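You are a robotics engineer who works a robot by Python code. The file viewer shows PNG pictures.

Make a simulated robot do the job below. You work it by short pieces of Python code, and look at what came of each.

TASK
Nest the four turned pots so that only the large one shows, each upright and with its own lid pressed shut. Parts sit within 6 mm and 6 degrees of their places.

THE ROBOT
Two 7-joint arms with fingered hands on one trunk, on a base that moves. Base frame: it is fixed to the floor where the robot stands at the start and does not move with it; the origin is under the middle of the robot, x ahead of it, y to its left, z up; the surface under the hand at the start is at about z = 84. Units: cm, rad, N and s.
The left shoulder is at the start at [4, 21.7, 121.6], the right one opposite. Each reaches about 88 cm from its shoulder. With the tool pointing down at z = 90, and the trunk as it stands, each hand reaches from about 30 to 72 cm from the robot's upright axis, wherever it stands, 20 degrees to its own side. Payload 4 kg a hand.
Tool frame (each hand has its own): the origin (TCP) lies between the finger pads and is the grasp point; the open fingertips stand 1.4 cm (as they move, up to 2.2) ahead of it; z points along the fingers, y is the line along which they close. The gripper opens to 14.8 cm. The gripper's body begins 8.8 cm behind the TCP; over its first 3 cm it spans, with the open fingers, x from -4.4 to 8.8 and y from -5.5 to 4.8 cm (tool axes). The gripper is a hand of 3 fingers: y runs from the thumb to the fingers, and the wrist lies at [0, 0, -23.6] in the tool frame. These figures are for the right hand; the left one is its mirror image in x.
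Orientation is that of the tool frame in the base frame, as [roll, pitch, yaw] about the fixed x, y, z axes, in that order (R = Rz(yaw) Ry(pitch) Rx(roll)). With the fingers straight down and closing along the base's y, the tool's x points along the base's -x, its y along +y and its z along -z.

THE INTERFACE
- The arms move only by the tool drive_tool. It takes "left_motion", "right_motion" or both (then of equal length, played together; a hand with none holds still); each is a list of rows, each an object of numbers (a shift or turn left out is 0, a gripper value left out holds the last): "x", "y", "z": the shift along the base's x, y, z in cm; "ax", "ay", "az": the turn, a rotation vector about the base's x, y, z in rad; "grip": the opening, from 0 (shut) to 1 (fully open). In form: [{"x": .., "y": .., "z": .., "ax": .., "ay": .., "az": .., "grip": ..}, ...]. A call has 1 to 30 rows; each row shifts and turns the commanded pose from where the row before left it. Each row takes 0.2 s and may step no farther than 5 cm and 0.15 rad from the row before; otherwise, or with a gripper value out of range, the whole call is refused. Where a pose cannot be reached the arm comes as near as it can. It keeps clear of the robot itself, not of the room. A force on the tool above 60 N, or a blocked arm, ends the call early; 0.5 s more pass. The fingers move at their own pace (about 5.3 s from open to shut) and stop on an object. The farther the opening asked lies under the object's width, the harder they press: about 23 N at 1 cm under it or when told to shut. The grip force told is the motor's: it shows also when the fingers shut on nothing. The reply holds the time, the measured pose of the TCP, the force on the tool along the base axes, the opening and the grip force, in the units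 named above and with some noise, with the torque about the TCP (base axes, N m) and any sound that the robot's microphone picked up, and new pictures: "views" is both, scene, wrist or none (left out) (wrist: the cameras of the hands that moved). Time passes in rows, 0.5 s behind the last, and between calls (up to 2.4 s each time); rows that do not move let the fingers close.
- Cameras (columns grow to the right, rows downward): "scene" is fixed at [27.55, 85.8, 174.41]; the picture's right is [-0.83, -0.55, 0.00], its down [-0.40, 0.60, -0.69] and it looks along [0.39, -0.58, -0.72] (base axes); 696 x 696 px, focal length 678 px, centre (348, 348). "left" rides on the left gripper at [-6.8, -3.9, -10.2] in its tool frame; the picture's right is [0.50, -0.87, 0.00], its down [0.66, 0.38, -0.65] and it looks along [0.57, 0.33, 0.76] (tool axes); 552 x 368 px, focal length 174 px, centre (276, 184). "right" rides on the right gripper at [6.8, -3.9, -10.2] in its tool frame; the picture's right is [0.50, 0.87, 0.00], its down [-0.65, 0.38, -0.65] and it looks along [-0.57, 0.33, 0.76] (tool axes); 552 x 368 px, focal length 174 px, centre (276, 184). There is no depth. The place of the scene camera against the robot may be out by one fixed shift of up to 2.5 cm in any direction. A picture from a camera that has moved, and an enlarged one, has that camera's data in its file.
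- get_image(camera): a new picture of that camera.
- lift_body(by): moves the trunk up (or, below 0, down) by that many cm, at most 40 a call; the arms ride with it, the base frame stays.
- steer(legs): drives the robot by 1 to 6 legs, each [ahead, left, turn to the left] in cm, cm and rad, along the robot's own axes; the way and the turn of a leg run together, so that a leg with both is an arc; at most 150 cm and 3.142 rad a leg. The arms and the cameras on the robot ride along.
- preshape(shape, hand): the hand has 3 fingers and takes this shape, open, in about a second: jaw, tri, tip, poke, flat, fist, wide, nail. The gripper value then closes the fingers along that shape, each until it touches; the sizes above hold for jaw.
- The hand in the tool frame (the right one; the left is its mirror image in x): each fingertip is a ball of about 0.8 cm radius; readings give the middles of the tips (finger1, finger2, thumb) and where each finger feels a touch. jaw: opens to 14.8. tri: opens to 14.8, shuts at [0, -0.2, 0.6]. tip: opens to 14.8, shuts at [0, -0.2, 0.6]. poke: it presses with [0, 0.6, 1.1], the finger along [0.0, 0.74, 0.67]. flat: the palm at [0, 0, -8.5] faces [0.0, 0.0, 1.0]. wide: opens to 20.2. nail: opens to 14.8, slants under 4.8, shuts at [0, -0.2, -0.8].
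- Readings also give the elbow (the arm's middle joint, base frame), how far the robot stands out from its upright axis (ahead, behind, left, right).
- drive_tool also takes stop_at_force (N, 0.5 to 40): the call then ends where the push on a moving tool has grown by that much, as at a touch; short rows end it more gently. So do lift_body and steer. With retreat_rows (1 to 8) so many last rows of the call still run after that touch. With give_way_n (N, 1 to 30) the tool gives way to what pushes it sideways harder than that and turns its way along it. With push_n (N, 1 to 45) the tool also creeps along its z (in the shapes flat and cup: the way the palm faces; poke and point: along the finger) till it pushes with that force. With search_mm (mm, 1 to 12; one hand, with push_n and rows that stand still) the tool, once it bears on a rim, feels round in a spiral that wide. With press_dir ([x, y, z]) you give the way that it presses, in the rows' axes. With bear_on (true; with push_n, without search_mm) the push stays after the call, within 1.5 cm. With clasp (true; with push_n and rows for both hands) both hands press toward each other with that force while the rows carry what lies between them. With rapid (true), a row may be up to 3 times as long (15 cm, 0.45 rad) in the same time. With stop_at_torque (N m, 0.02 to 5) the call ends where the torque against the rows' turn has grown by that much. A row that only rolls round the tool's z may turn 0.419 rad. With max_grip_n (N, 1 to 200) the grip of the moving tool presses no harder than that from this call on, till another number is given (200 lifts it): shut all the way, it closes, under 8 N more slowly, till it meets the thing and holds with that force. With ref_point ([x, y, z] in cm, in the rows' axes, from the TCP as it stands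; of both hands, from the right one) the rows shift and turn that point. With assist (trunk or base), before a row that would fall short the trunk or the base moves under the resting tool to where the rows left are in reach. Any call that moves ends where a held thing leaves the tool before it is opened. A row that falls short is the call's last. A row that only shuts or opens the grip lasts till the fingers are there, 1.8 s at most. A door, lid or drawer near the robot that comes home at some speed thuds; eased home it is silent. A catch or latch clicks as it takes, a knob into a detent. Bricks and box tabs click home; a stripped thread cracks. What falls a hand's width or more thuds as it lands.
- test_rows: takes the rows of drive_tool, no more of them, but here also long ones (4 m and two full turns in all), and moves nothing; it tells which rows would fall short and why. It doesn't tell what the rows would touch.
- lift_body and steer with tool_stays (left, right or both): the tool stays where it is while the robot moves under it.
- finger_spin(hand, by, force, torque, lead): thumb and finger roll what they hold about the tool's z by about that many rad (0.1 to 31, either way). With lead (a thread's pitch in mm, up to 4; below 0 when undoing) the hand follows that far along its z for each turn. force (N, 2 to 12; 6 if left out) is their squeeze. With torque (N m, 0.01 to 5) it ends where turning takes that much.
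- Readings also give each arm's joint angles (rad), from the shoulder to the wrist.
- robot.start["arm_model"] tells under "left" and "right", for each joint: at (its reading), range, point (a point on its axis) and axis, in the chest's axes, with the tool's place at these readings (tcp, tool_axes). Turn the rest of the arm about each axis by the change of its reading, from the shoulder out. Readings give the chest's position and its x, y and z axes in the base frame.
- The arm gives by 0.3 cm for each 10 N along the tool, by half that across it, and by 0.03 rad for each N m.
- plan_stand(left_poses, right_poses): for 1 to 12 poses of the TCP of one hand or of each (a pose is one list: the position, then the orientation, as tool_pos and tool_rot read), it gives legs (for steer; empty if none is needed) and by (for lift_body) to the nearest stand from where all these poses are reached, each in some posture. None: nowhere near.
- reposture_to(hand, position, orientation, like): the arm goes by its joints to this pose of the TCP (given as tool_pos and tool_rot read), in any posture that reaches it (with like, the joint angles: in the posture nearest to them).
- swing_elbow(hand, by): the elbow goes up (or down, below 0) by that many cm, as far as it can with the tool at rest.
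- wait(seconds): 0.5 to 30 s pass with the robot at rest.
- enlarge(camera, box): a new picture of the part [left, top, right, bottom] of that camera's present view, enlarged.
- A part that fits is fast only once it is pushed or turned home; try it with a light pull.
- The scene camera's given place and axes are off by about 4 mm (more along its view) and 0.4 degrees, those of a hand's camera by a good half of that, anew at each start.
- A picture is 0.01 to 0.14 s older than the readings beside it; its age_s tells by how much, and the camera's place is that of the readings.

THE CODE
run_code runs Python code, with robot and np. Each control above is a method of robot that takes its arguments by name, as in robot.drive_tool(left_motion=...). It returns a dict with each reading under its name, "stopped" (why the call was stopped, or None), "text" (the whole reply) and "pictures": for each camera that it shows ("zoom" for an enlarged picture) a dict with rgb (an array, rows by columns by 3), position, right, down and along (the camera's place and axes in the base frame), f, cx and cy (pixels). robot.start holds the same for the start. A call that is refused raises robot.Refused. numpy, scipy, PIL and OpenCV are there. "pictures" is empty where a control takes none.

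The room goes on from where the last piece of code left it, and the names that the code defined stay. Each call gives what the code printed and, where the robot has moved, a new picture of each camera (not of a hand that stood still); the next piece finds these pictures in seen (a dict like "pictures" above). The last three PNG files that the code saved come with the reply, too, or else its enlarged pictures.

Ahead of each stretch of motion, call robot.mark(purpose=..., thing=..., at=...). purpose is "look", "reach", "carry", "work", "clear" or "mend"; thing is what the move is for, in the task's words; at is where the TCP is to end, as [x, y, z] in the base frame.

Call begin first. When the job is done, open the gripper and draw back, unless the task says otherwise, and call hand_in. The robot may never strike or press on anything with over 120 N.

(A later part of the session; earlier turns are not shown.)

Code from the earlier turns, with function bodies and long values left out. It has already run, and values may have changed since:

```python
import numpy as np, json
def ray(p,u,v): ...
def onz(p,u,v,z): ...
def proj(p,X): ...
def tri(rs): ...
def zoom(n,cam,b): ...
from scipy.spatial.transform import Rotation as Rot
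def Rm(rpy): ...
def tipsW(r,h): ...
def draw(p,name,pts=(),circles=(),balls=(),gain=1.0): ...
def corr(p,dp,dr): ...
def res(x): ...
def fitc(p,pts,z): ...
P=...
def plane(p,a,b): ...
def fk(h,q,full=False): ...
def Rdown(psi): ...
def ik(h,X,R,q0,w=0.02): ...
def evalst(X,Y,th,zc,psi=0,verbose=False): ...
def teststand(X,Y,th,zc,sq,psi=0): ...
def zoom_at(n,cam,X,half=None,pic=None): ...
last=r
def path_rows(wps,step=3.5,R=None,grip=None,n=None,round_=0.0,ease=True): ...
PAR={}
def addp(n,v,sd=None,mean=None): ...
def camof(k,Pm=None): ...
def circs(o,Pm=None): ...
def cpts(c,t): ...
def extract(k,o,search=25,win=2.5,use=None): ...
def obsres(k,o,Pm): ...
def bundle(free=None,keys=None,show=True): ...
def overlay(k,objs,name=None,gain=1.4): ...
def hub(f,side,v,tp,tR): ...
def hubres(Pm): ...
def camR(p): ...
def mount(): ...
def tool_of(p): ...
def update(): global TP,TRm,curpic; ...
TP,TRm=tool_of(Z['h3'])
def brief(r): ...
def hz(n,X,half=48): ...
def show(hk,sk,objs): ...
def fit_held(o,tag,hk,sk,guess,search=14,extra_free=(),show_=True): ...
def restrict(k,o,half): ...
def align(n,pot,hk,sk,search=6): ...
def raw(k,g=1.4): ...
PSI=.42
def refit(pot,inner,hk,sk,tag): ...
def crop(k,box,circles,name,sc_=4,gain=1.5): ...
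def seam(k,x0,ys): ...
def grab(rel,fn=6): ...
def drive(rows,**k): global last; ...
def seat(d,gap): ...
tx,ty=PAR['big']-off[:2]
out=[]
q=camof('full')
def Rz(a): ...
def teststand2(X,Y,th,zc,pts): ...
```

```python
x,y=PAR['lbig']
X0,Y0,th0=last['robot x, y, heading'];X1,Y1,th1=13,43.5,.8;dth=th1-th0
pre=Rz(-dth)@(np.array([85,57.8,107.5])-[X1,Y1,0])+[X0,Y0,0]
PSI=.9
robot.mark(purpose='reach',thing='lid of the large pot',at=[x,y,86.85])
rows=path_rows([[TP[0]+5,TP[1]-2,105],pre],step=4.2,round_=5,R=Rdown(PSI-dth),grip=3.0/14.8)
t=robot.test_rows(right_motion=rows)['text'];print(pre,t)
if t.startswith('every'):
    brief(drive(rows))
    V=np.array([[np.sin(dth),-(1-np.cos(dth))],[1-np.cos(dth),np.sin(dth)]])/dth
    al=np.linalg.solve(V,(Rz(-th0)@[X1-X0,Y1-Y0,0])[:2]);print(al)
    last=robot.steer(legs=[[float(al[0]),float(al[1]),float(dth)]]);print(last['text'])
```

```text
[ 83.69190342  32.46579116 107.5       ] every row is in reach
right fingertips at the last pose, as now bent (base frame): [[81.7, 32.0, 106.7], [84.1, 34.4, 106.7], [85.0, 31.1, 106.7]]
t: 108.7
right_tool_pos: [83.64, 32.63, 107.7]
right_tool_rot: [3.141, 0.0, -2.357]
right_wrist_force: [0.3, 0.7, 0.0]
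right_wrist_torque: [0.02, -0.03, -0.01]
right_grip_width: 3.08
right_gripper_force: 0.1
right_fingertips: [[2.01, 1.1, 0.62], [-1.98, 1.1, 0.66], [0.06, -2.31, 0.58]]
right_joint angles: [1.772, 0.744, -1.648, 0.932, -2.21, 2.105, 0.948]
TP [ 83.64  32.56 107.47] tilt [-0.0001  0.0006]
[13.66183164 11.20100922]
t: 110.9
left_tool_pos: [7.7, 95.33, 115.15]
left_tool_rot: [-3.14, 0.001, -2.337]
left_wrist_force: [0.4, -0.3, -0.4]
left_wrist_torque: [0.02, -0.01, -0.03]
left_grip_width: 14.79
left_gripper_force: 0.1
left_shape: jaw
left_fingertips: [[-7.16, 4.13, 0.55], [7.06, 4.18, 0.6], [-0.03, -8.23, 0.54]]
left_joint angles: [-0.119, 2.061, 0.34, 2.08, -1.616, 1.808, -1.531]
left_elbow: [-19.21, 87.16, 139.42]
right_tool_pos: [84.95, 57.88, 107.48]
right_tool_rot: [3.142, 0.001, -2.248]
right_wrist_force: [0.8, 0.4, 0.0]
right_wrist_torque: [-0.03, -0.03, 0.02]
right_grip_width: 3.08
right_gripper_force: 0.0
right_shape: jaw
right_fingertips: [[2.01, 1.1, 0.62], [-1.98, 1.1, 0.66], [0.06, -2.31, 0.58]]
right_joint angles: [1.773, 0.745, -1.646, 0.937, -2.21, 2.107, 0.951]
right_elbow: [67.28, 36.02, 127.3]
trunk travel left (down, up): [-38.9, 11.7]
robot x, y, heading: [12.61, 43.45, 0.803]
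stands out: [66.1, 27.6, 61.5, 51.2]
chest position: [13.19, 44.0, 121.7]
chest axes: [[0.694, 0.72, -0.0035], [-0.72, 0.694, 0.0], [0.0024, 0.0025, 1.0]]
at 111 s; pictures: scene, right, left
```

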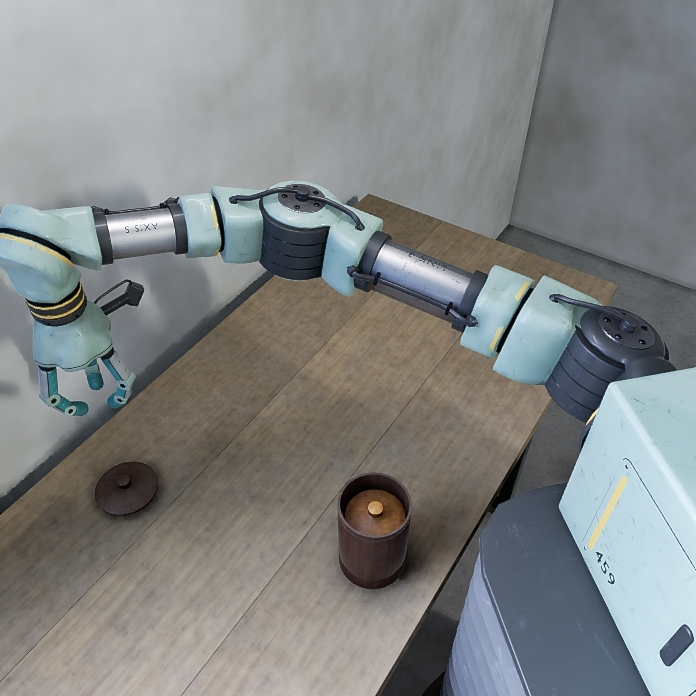

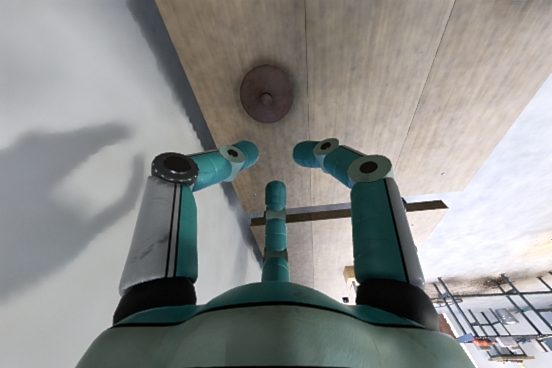

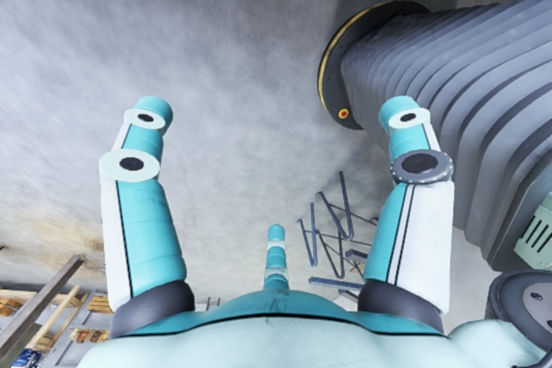

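```python
for z in (90,100): print(z,[onz(q,*uv,z)[:2].round(1) for uv in [(480,537),(500,500),(479,555)]])
robot.mark(purpose='reach',thing='lid of the large pot',at=[x,y,86.85])
if max(onz(q,480,537,z)[0] for z in (90,100))<38:
    last=robot.lift_body(by=-15.5);update();brief(last)
    rows=path_rows([[x,y,90],[x,y,87.85]],step=1.6,round_=1.5,R=Rdown(PSI))
    t=robot.test_rows(right_motion=rows+[dict(z=-1.6)])['text'];print(t)
    if t.startswith('every'):
        brief(drive(rows))
        hz('h37',[x,y,85.3],96);zoom_at('s37','scene',[x,y,88]);
        show('h37','s37',['lbig'])
        n=fit_held('lbig','37','h37',None,[x,y,84.3],search=20)
        rel=PAR[n]-TP;print('rel',rel)
```

```text
90 [array([37.6, 38.8]), array([37.8, 32. ]), array([36.5, 41.2])]
100 [array([36.3, 44.5]), array([36.5, 38.5]), array([35.4, 46.6])]
t: 113.5
right_tool_pos: [84.86, 57.95, 92.15]
right_tool_rot: [3.142, 0.001, -2.248]
right_wrist_force: [0.0, 0.3, 0.1]
right_wrist_torque: [0.02, 0.01, 0.0]
right_grip_width: 3.08
right_gripper_force: 0.1
right_fingertips: [[2.01, 1.1, 0.62], [-1.98, 1.1, 0.66], [0.06, -2.31, 0.58]]
right_joint angles: [1.77, 0.744, -1.644, 0.932, -2.211, 2.105, 0.949]
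TP [84.92 57.96 92.21] tilt [-0.002  -0.0005]
every row is in reach
right fingertips at the last pose, as now bent (base frame): [[84.8, 57.5, 85.6], [87.2, 60.6, 85.6], [88.7, 56.9, 85.6]]
t: 114.8
right_tool_pos: [86.97, 58.31, 87.99]
right_tool_rot: [3.14, -0.002, -2.241]
right_wrist_force: [-0.1, 0.5, -0.3]
right_wrist_torque: [0.03, 0.0, 0.02]
right_grip_width: 3.08
right_gripper_force: 0.0
right_fingertips: [[2.01, 1.1, 0.62], [-1.98, 1.1, 0.66], [0.06, -2.31, 0.58]]
right_joint angles: [1.681, 0.696, -1.623, 0.796, -2.19, 2.011, 0.904]
TP [86.93 58.42 87.8 ] tilt [-0.0005 -0.001 ]
h37 lbig@37 (array([-3.,  0.,  1.]), [52, 18, 40, 14])
lbig@37 [86.8  58.33 84.3 ] +- [0.007 0.009 0.018]
{'h37:lbig@37': 0.26}
rel [-0.12317373 -0.08556007 -3.50345451]
at 115 s; pictures: scene, right, left, s37.png, h37.png
```

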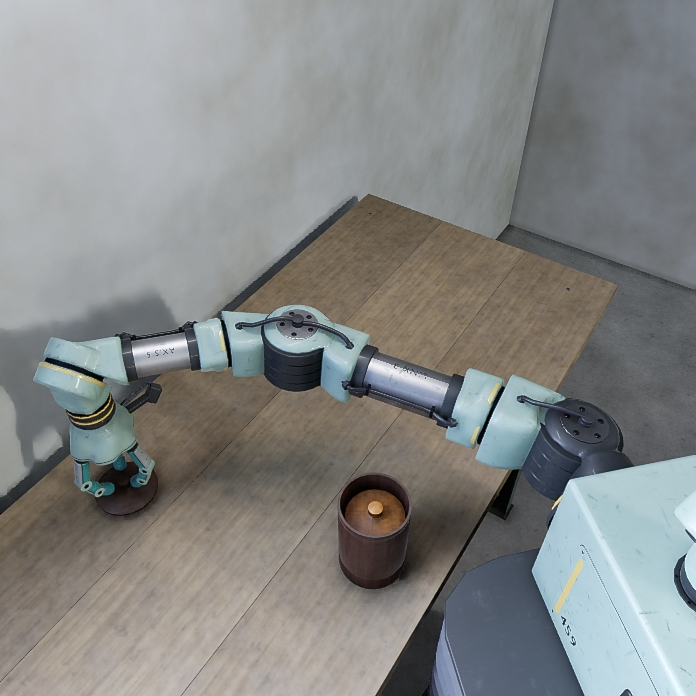

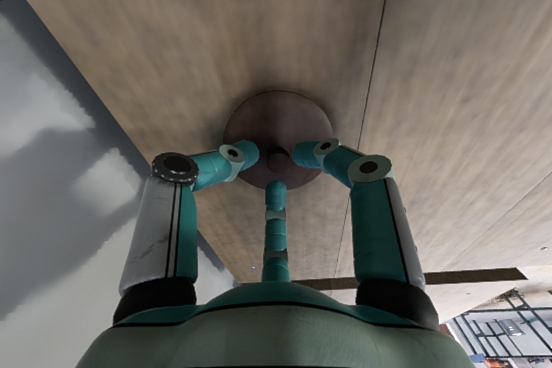

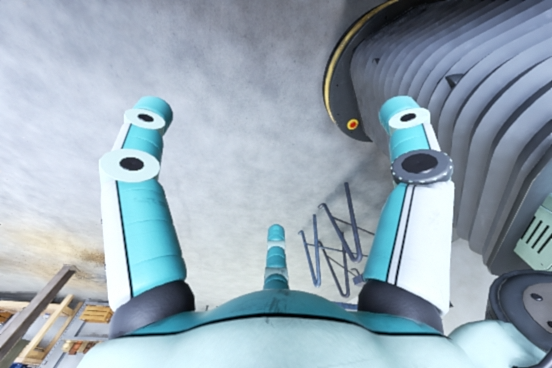

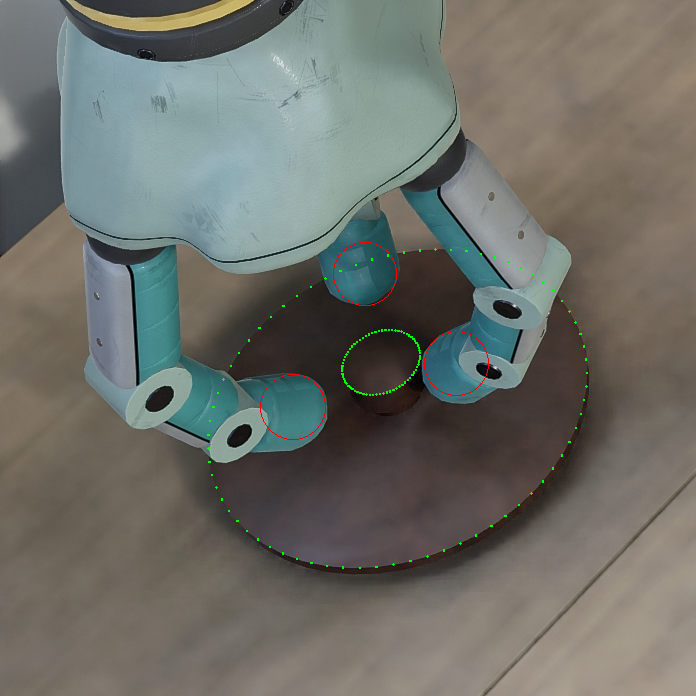

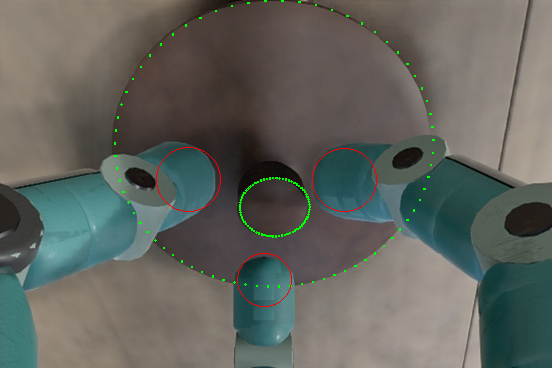

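```python
robot.mark(purpose='reach',thing='lid of the large pot',at=[x,y,86.85])
grab(rel+[-.05,-.03,0],7)
hz('h38',[x,y,85.2],104)
n=fit_held('lbig','38','h38',None,[x,y,84.3],search=20);off=PAR[n]-TP;print('rel',off,last['right_touch'])
overlay('h38',[n])
ok=all(isinstance(t,(list,tuple,np.ndarray)) for t in last['right_touch']) and off[2]>-2.65 and 1.1<last['right_grip_width']<1.8
if ok:
    off=Rz(.6-PSI)@off;PSI=.6
    tx,ty=PAR['big']-off[:2]
    robot.mark(purpose='carry',thing='lid of the large pot',at=[tx,ty,100.8])
    rows=path_rows([[TP[0]-1,TP[1]-.3,94],[68,52.5,104.5],[tx,ty,104.8],[tx,ty,102.1]],step=3,round_=6,R=Rdown(PSI))
    t=robot.test_rows(right_motion=rows+[dict(z=-2.2)])['text'];print(t)
    if t.startswith('every'):
        brief(drive(rows));print(last['right_elbow'])
        hz('h39',[tx,ty,99.2],110);zoom_at('s39','scene',[tx,ty,98],64);
        addp('lbig@39',TP+off,.5)
        d,gap=align('lbig@39','big','h39','s39',search=8)
        show('h39','s39',['big','lbig@39'])
```

```text
t: 117.7
right_tool_pos: [86.74, 58.33, 86.69]
right_tool_rot: [-3.141, -0.002, -2.241]
right_wrist_force: [0.0, -0.8, 1.3]
right_wrist_torque: [0.0, -0.02, 0.02]
right_grip_width: 2.46
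right_gripper_force: 0.1
right_fingertips: [[1.69, 1.01, 0.63], [-1.74, 0.96, 0.55], [-0.04, -2.03, 0.55]]
right_touch: [-, -, [0.34, -2.21, 1.51]]
right_joint angles: [1.656, 0.705, -1.613, 0.819, -2.187, 1.986, 0.93]
stopped in row 12 (right hand): the force on the tool changed by as much as was asked; the commanded pose now lies on the row's line, as far along as the tool got
TP [86.59 58.24 86.64] tilt [-0.0022 -0.0014]
t: 118.9
right_tool_pos: [86.56, 58.4, 86.65]
right_tool_rot: [3.14, -0.002, -2.241]
right_wrist_force: [-0.5, 0.1, 0.7]
right_mean force: [0.23, -0.2, 0.54]
right_wrist_torque: [-0.01, 0.0, -0.01]
right_grip_width: 1.34
right_gripper_force: 6.9
right_fingertips: [[1.39, 0.84, 0.59], [-1.35, 0.72, 0.58], [0.0, -1.48, 0.62]]
right_touch: [[0.92, 0.54, 0.53], [-0.82, 0.53, 0.62], [0.07, -1.02, 0.82]]
right_joint angles: [1.658, 0.709, -1.613, 0.826, -2.189, 1.988, 0.932]
TP [86.66 58.43 86.78] tilt [ 0.0001 -0.0035]
h38 lbig@38 (array([4., 3., 1.]), [57, 22, 13, 5])
lbig@38 [86.62 58.4  84.44] +- [0.008 0.009 0.022]
{'h38:lbig@38': 0.25}
rel [-0.03642566 -0.02631579 -2.34084661] [[0.92, 0.54, 0.53], [-0.82, 0.53, 0.62], [0.07, -1.02, 0.82]]
every row is in reach
right fingertips at the last pose, as now bent (base frame): [[48.2, 46.8, 99.3], [50.5, 48.2, 99.3], [50.6, 45.7, 99.3]]
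t: 124.2
right_tool_pos: [49.83, 46.86, 102.16]
right_tool_rot: [-3.134, 0.004, -2.537]
right_wrist_force: [1.0, -0.9, -1.1]
right_wrist_torque: [-0.02, -0.02, 0.02]
right_grip_width: 1.35
right_gripper_force: 6.7
right_fingertips: [[1.28, 0.75, 0.64], [-1.32, 0.75, 0.61], [0.0, -1.48, 0.62]]
right_touch: [[0.95, 0.57, 0.59], [-0.82, 0.6, 0.55], [0.01, -0.8, 0.57]]
right_joint angles: [1.894, 0.953, -1.108, 2.379, -1.834, 2.447, 2.414]
TP [ 49.82  46.84 102.07] tilt [ 0.0054 -0.0031]
[66.52, 27.37, 115.0]
lbig@39 [49.73 47.   99.72] +- [0.009 0.01  0.021]
v[ 49.82  46.84 102.07] [-0.0447  0.1539 -0.002  -0.0003  0.0001 -0.    ] +- [0.012 0.009 0.034 0.001 0.001 0.001]
{'h39:lbig@39': 0.4, 'h39:big': 0.5, 's39:lbig@39': 0.25, 's39:big': 0.5}
move [-0.114 -0.042] flange gap 1.44 lid-TP [-0.05  0.01 -2.34]
at 124 s; pictures: scene, right, o_h38.png, s39.png, h39.png
```

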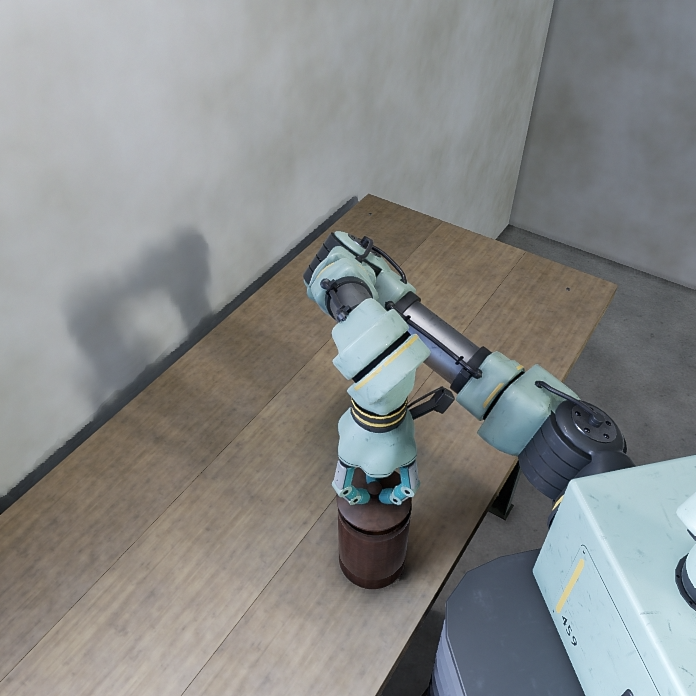

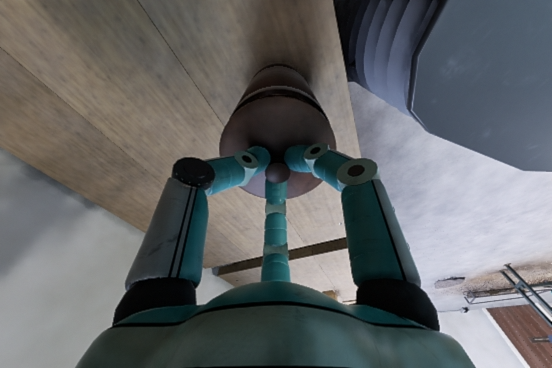

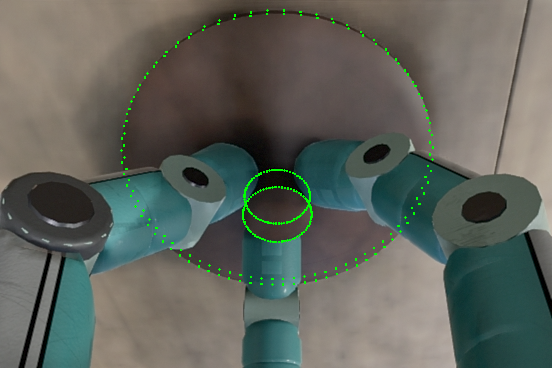

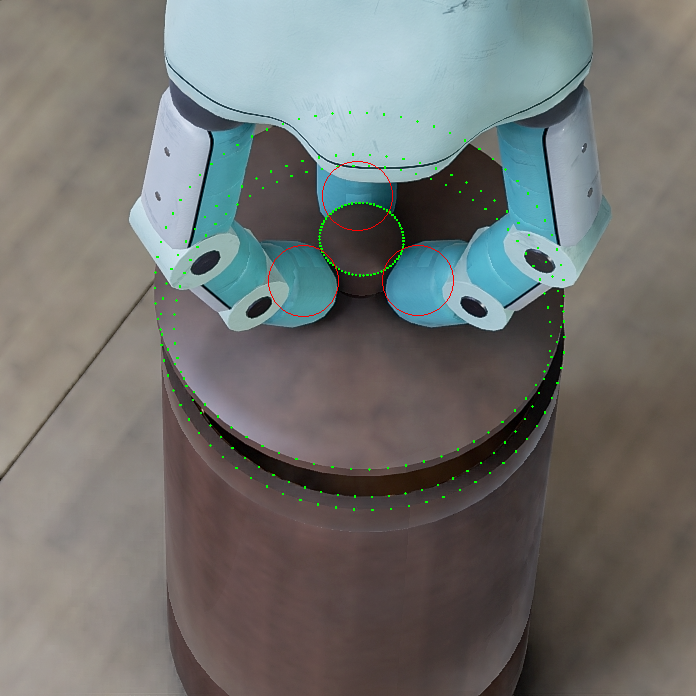

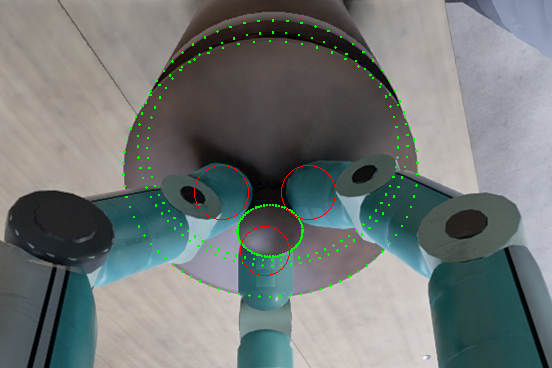

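```python
robot.mark(purpose='work',thing='lid of the large pot',at=[TP[0]+d[0],TP[1]+d[1],100.7])
seat(d,gap)
hz('h40',[tx,ty,98.8],110);zoom_at('s40','scene',[tx,ty,95],70);
addp('lbig@40',TP+off,.5)
d,gap=align('lbig@40','big','h40','s40',search=8)
raw('h40',1.8);raw('s40',1.4)
```

```text
t: 127.2
right_tool_pos: [49.77, 46.88, 100.72]
right_tool_rot: [-3.136, 0.003, -2.537]
right_wrist_force: [0.2, 0.3, -0.1]
right_wrist_torque: [0.0, 0.0, -0.01]
right_grip_width: 1.56
right_gripper_force: 6.6
right_fingertips: [[1.38, 0.88, 0.61], [-1.32, 0.75, 0.61], [-0.01, -1.34, 0.47]]
right_touch: [[0.86, 0.61, 0.71], [-0.73, 0.6, 0.71], [0.03, -0.73, 0.53]]
right_joint angles: [1.854, 0.962, -1.103, 2.412, -1.841, 2.419, 2.443]
stopped in row 12 (right hand): the force on the tool changed by as much as was asked; the commanded pose now lies on the row's line, as far along as the tool got
TP [ 49.64  46.82 100.76] tilt [ 0.0069 -0.0039]
lbig@40 [49.65 46.96 98.41] +- [0.009 0.01  0.023]
v[ 49.64  46.82 100.76] [ 0.0551  0.1486 -0.0294 -0.      0.0001 -0.    ] +- [0.011 0.01  0.033 0.001 0.001 0.001]
{'h40:lbig@40': 0.46, 'h40:big': 0.44, 's40:lbig@40': 0.24, 's40:big': 0.75}
move [-0.029  0.001] flange gap 0.13 lid-TP [-0.05 -0.01 -2.33]
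at 127 s; pictures: scene, right, h40.png, s40.png
```

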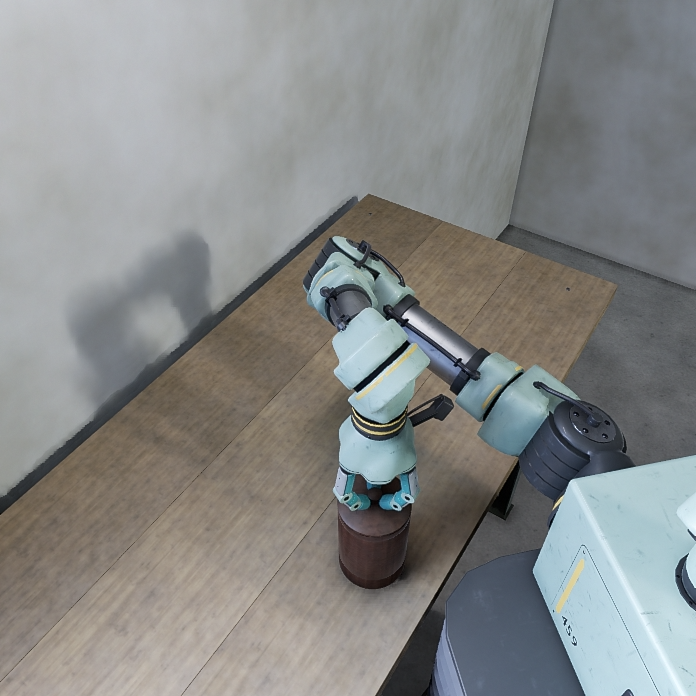

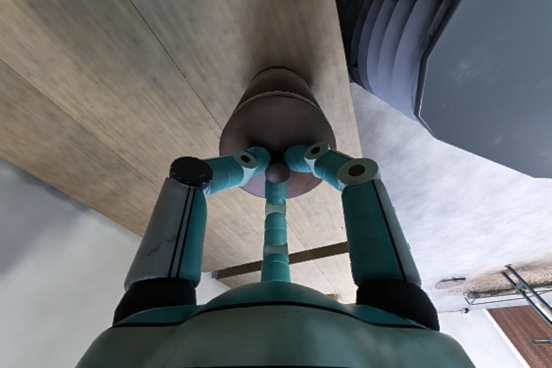

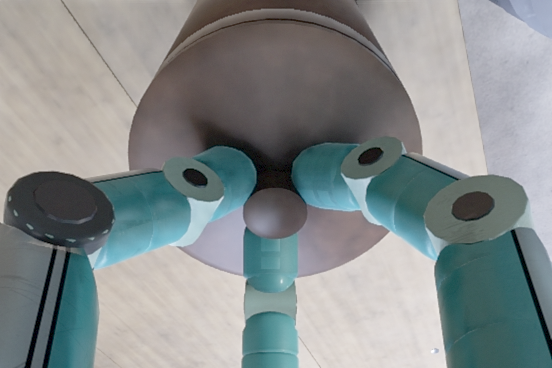

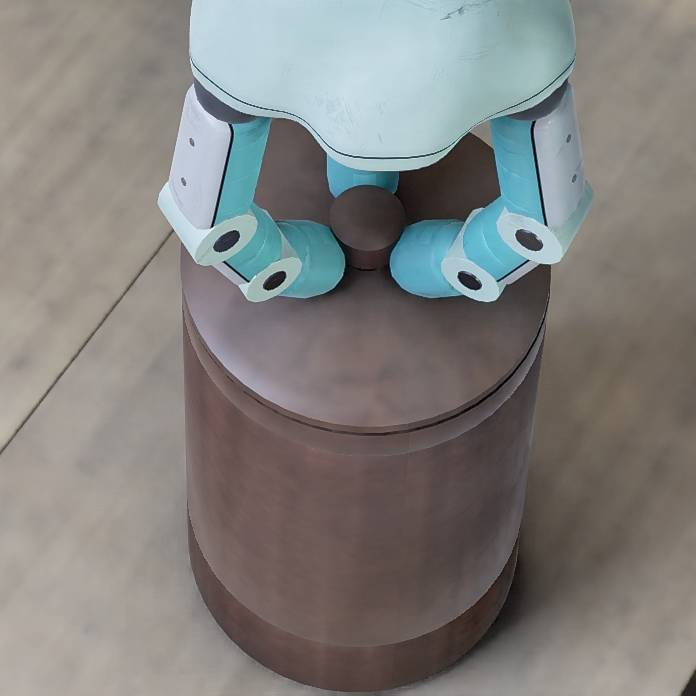

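```python
robot.mark(purpose='work',thing='lid of the large pot',at=[TP[0],TP[1],100.5])
brief(drive([dict(z=0.0)]*6,push_n=18))
zoom_at('s41','scene',[tx,ty,95],70);raw('s41',1.4)
if 'snap' in last['text']:
    robot.mark(purpose='work',thing='large pot (light pull on its lid)',at=[TP[0],TP[1],100.8])
    brief(drive([dict(z=.35),dict(z=.3),dict(z=.2),dict(z=.12)]+[dict(z=0.0)]*4))
    hz('h42',[tx,ty,98.8],110);zoom_at('s42','scene',[tx,ty,95],70);raw('h42',1.8);raw('s42',1.4)
```

```text
t: 128.5
right_tool_pos: [49.66, 46.92, 100.51]
right_tool_rot: [-3.136, 0.003, -2.541]
right_wrist_force: [0.4, -0.7, 16.7]
right_mean force: [1.2, -0.2, 14.65]
right_wrist_torque: [-0.1, 0.0, -0.01]
right_grip_width: 1.61
right_gripper_force: 6.8
right_fingertips: [[1.25, 0.83, 0.53], [-1.32, 0.76, 0.55], [-0.01, -1.34, 0.47]]
right_touch: [[1.09, 0.38, 0.97], [-0.94, 0.59, 0.87], [0.28, -1.26, 1.08]]
right_joint angles: [1.847, 0.96, -1.103, 2.416, -1.845, 2.414, 2.45]
heard: snap
TP [ 49.71  46.92 100.75] tilt [ 0.0077 -0.0038]
t: 130.2
right_tool_pos: [49.54, 46.8, 100.96]
right_tool_rot: [-3.134, 0.004, -2.538]
right_wrist_force: [0.2, 0.1, -3.8]
right_mean force: [0.03, 0.18, -4.25]
right_wrist_torque: [-0.01, 0.02, 0.02]
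right_grip_width: 1.52
right_gripper_force: 7.1
right_fingertips: [[1.34, 0.75, 0.59], [-1.32, 0.76, 0.55], [-0.01, -1.34, 0.47]]
right_touch: [[0.79, 0.58, 0.64], [-0.82, 0.47, 0.64], [-0.03, -0.98, 0.54]]
right_joint angles: [1.855, 0.958, -1.098, 2.412, -1.838, 2.421, 2.449]
TP [ 49.73  46.85 100.84] tilt [ 0.0063 -0.0051]
at 131 s; pictures: scene, s41.png, h42.png, s42.png
```

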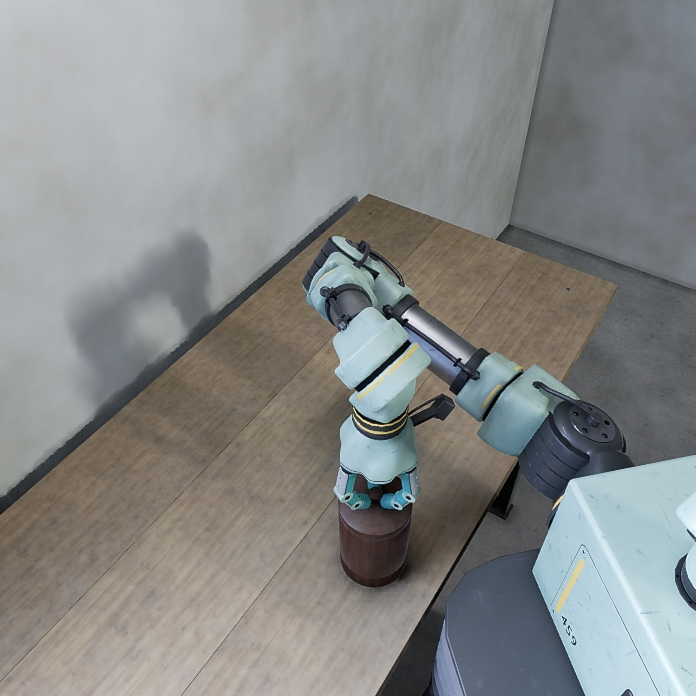

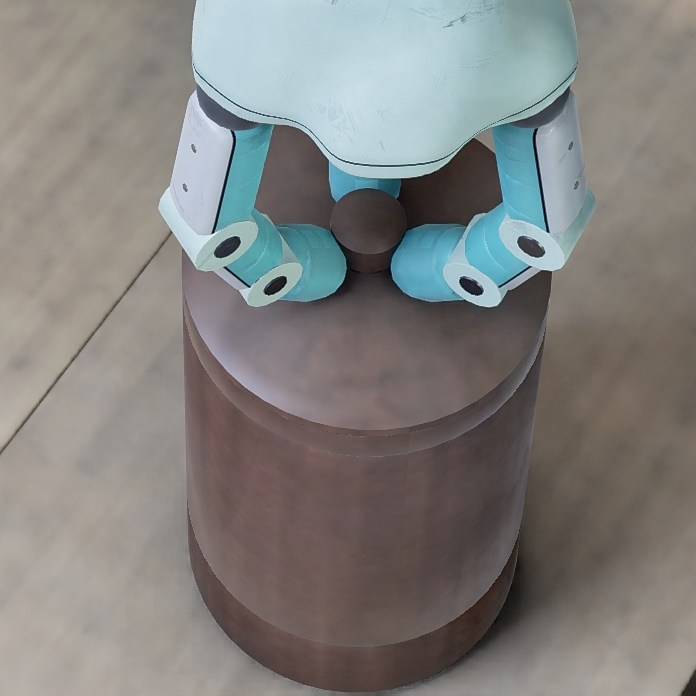

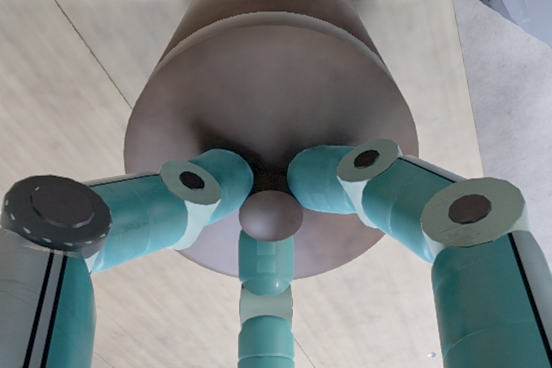

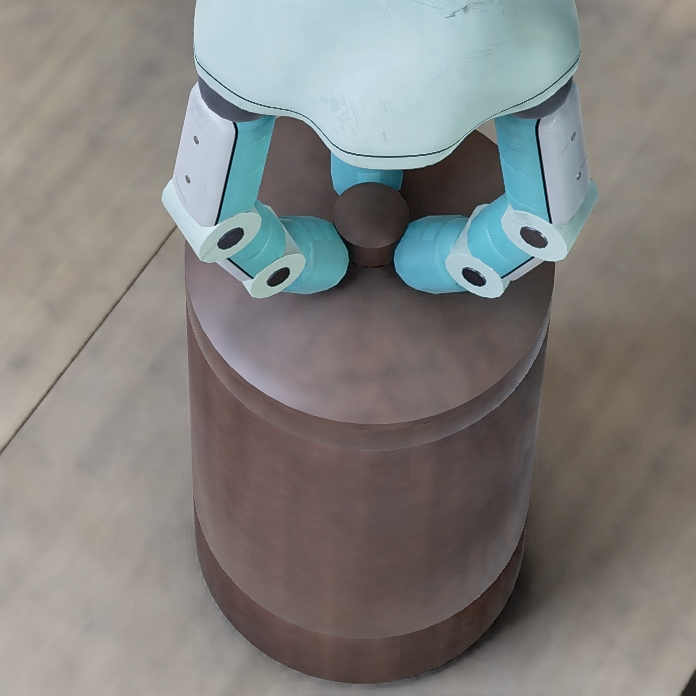

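```python
robot.mark(purpose='work',thing='large pot (set down after the pull)',at=[TP[0],TP[1],100.6])
brief(drive([dict(z=-.08)]*7,stop_at_force=5))
robot.mark(purpose='clear',thing='large pot',at=[59,49,117])
rows=[dict(grip=3.5/14.8)]+path_rows([[TP[0],TP[1],108],[59,49,117]],step=2.2,round_=4,grip=1.0)
t=robot.test_rows(right_motion=rows)['text'];print(t)
if t.startswith('every'):
    brief(drive(rows))
    hz('h43',[*PAR['big'],96],60);zoom_at('s43','scene',[tx,ty,93],70)
    n=fit_held('lbig','43','h43','s43',PAR['lbig@40'],search=14)
    print('lid vs first rim',(PAR[n][:2]-PAR['big']).round(2),round(circs(n)[1][2]-circs('big')[0][2],2))
    raw('h43',1.6);raw('s43',1.3)
```

```text
t: 132.6
right_tool_pos: [49.62, 46.78, 100.81]
right_tool_rot: [-3.133, 0.003, -2.538]
right_wrist_force: [0.4, -1.6, -0.4]
right_wrist_torque: [-0.06, 0.0, 0.02]
right_grip_width: 1.52
right_gripper_force: 6.9
right_fingertips: [[1.34, 0.75, 0.59], [-1.32, 0.76, 0.55], [-0.01, -1.34, 0.47]]
right_touch: [[0.96, 0.46, 0.59], [-0.84, 0.52, 0.59], [0.12, -1.07, 0.8]]
right_joint angles: [1.852, 0.958, -1.1, 2.416, -1.841, 2.419, 2.45]
stopped in row 7 (right hand): the force on the tool changed by as much as was asked; the commanded pose now lies on the row's line, as far along as the tool got
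TP [ 49.55  46.72 100.76] tilt [ 0.0067 -0.0057]
every row is in reach
right fingertips at the last pose, as now bent (base frame): [[57.6, 48.8, 116.3], [59.8, 50.4, 116.4], [59.9, 47.9, 116.5]]
t: 136.6
right_tool_pos: [58.95, 49.02, 116.91]
right_tool_rot: [-3.134, 0.003, -2.538]
right_wrist_force: [-0.5, 0.0, -0.5]
right_wrist_torque: [0.02, 0.01, 0.04]
right_grip_width: 14.7
right_gripper_force: 0.1
right_fingertips: [[7.18, 4.05, 0.6], [-7.11, 4.04, 0.53], [-0.02, -8.27, 0.6]]
right_joint angles: [2.566, 0.867, -1.829, 1.717, -1.932, 2.613, 1.613]
TP [ 59.01  49.01 116.88] tilt [ 0.0045 -0.0039]
h43 lbig@43 (array([ -3.  , -15.  ,   1.01]), [55, 15, 36, 12])
s43 lbig@43 (array([ 8., -7.,  1.]), [89, 16, 37, 14])
lbig@43 [49.62 46.61 98.3 ] +- [0.005 0.005 0.01 ]
{'h43:lbig@43': 0.63, 's43:lbig@43': 0.25}
lid vs first rim [ 0.   -0.35] 0.03
at 137 s; pictures: scene, right, h43.png, s43.png
```

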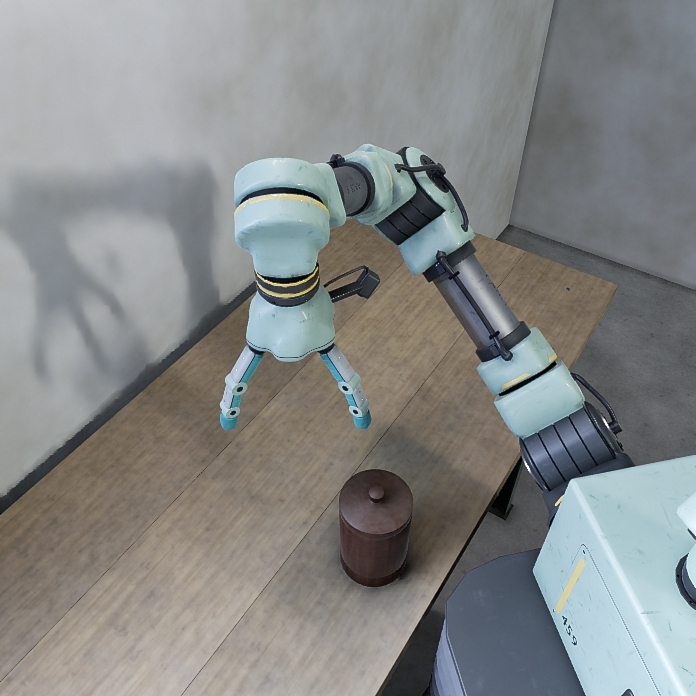

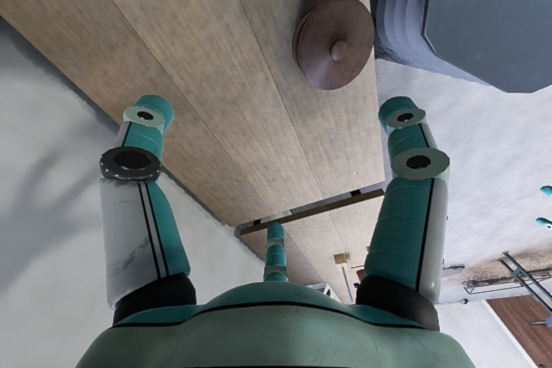

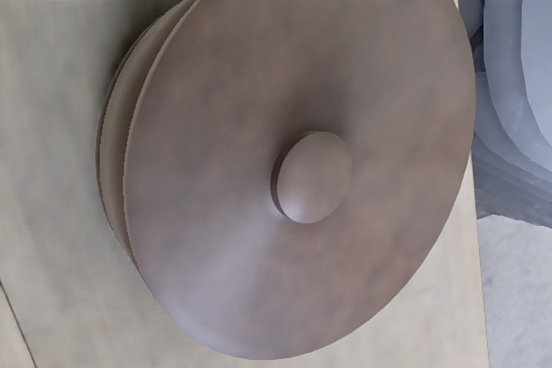

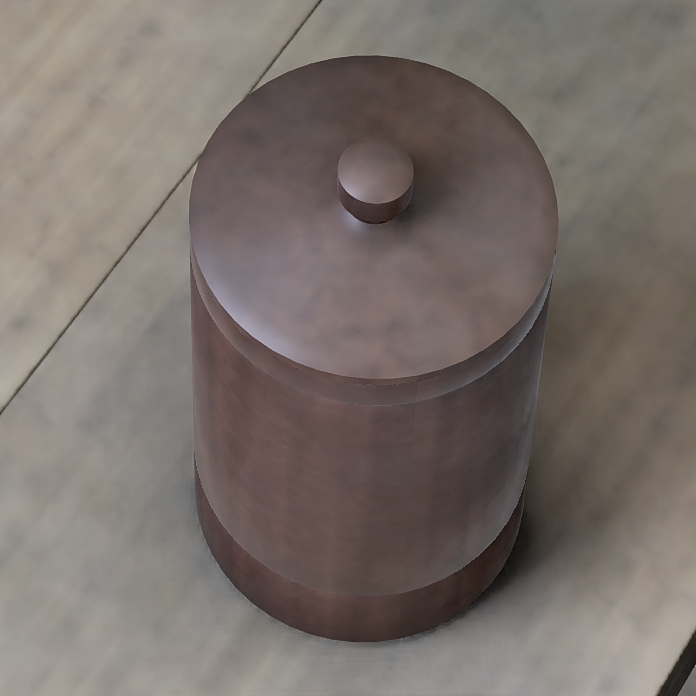

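Request:
hand_in()

```text
Handed in.
```

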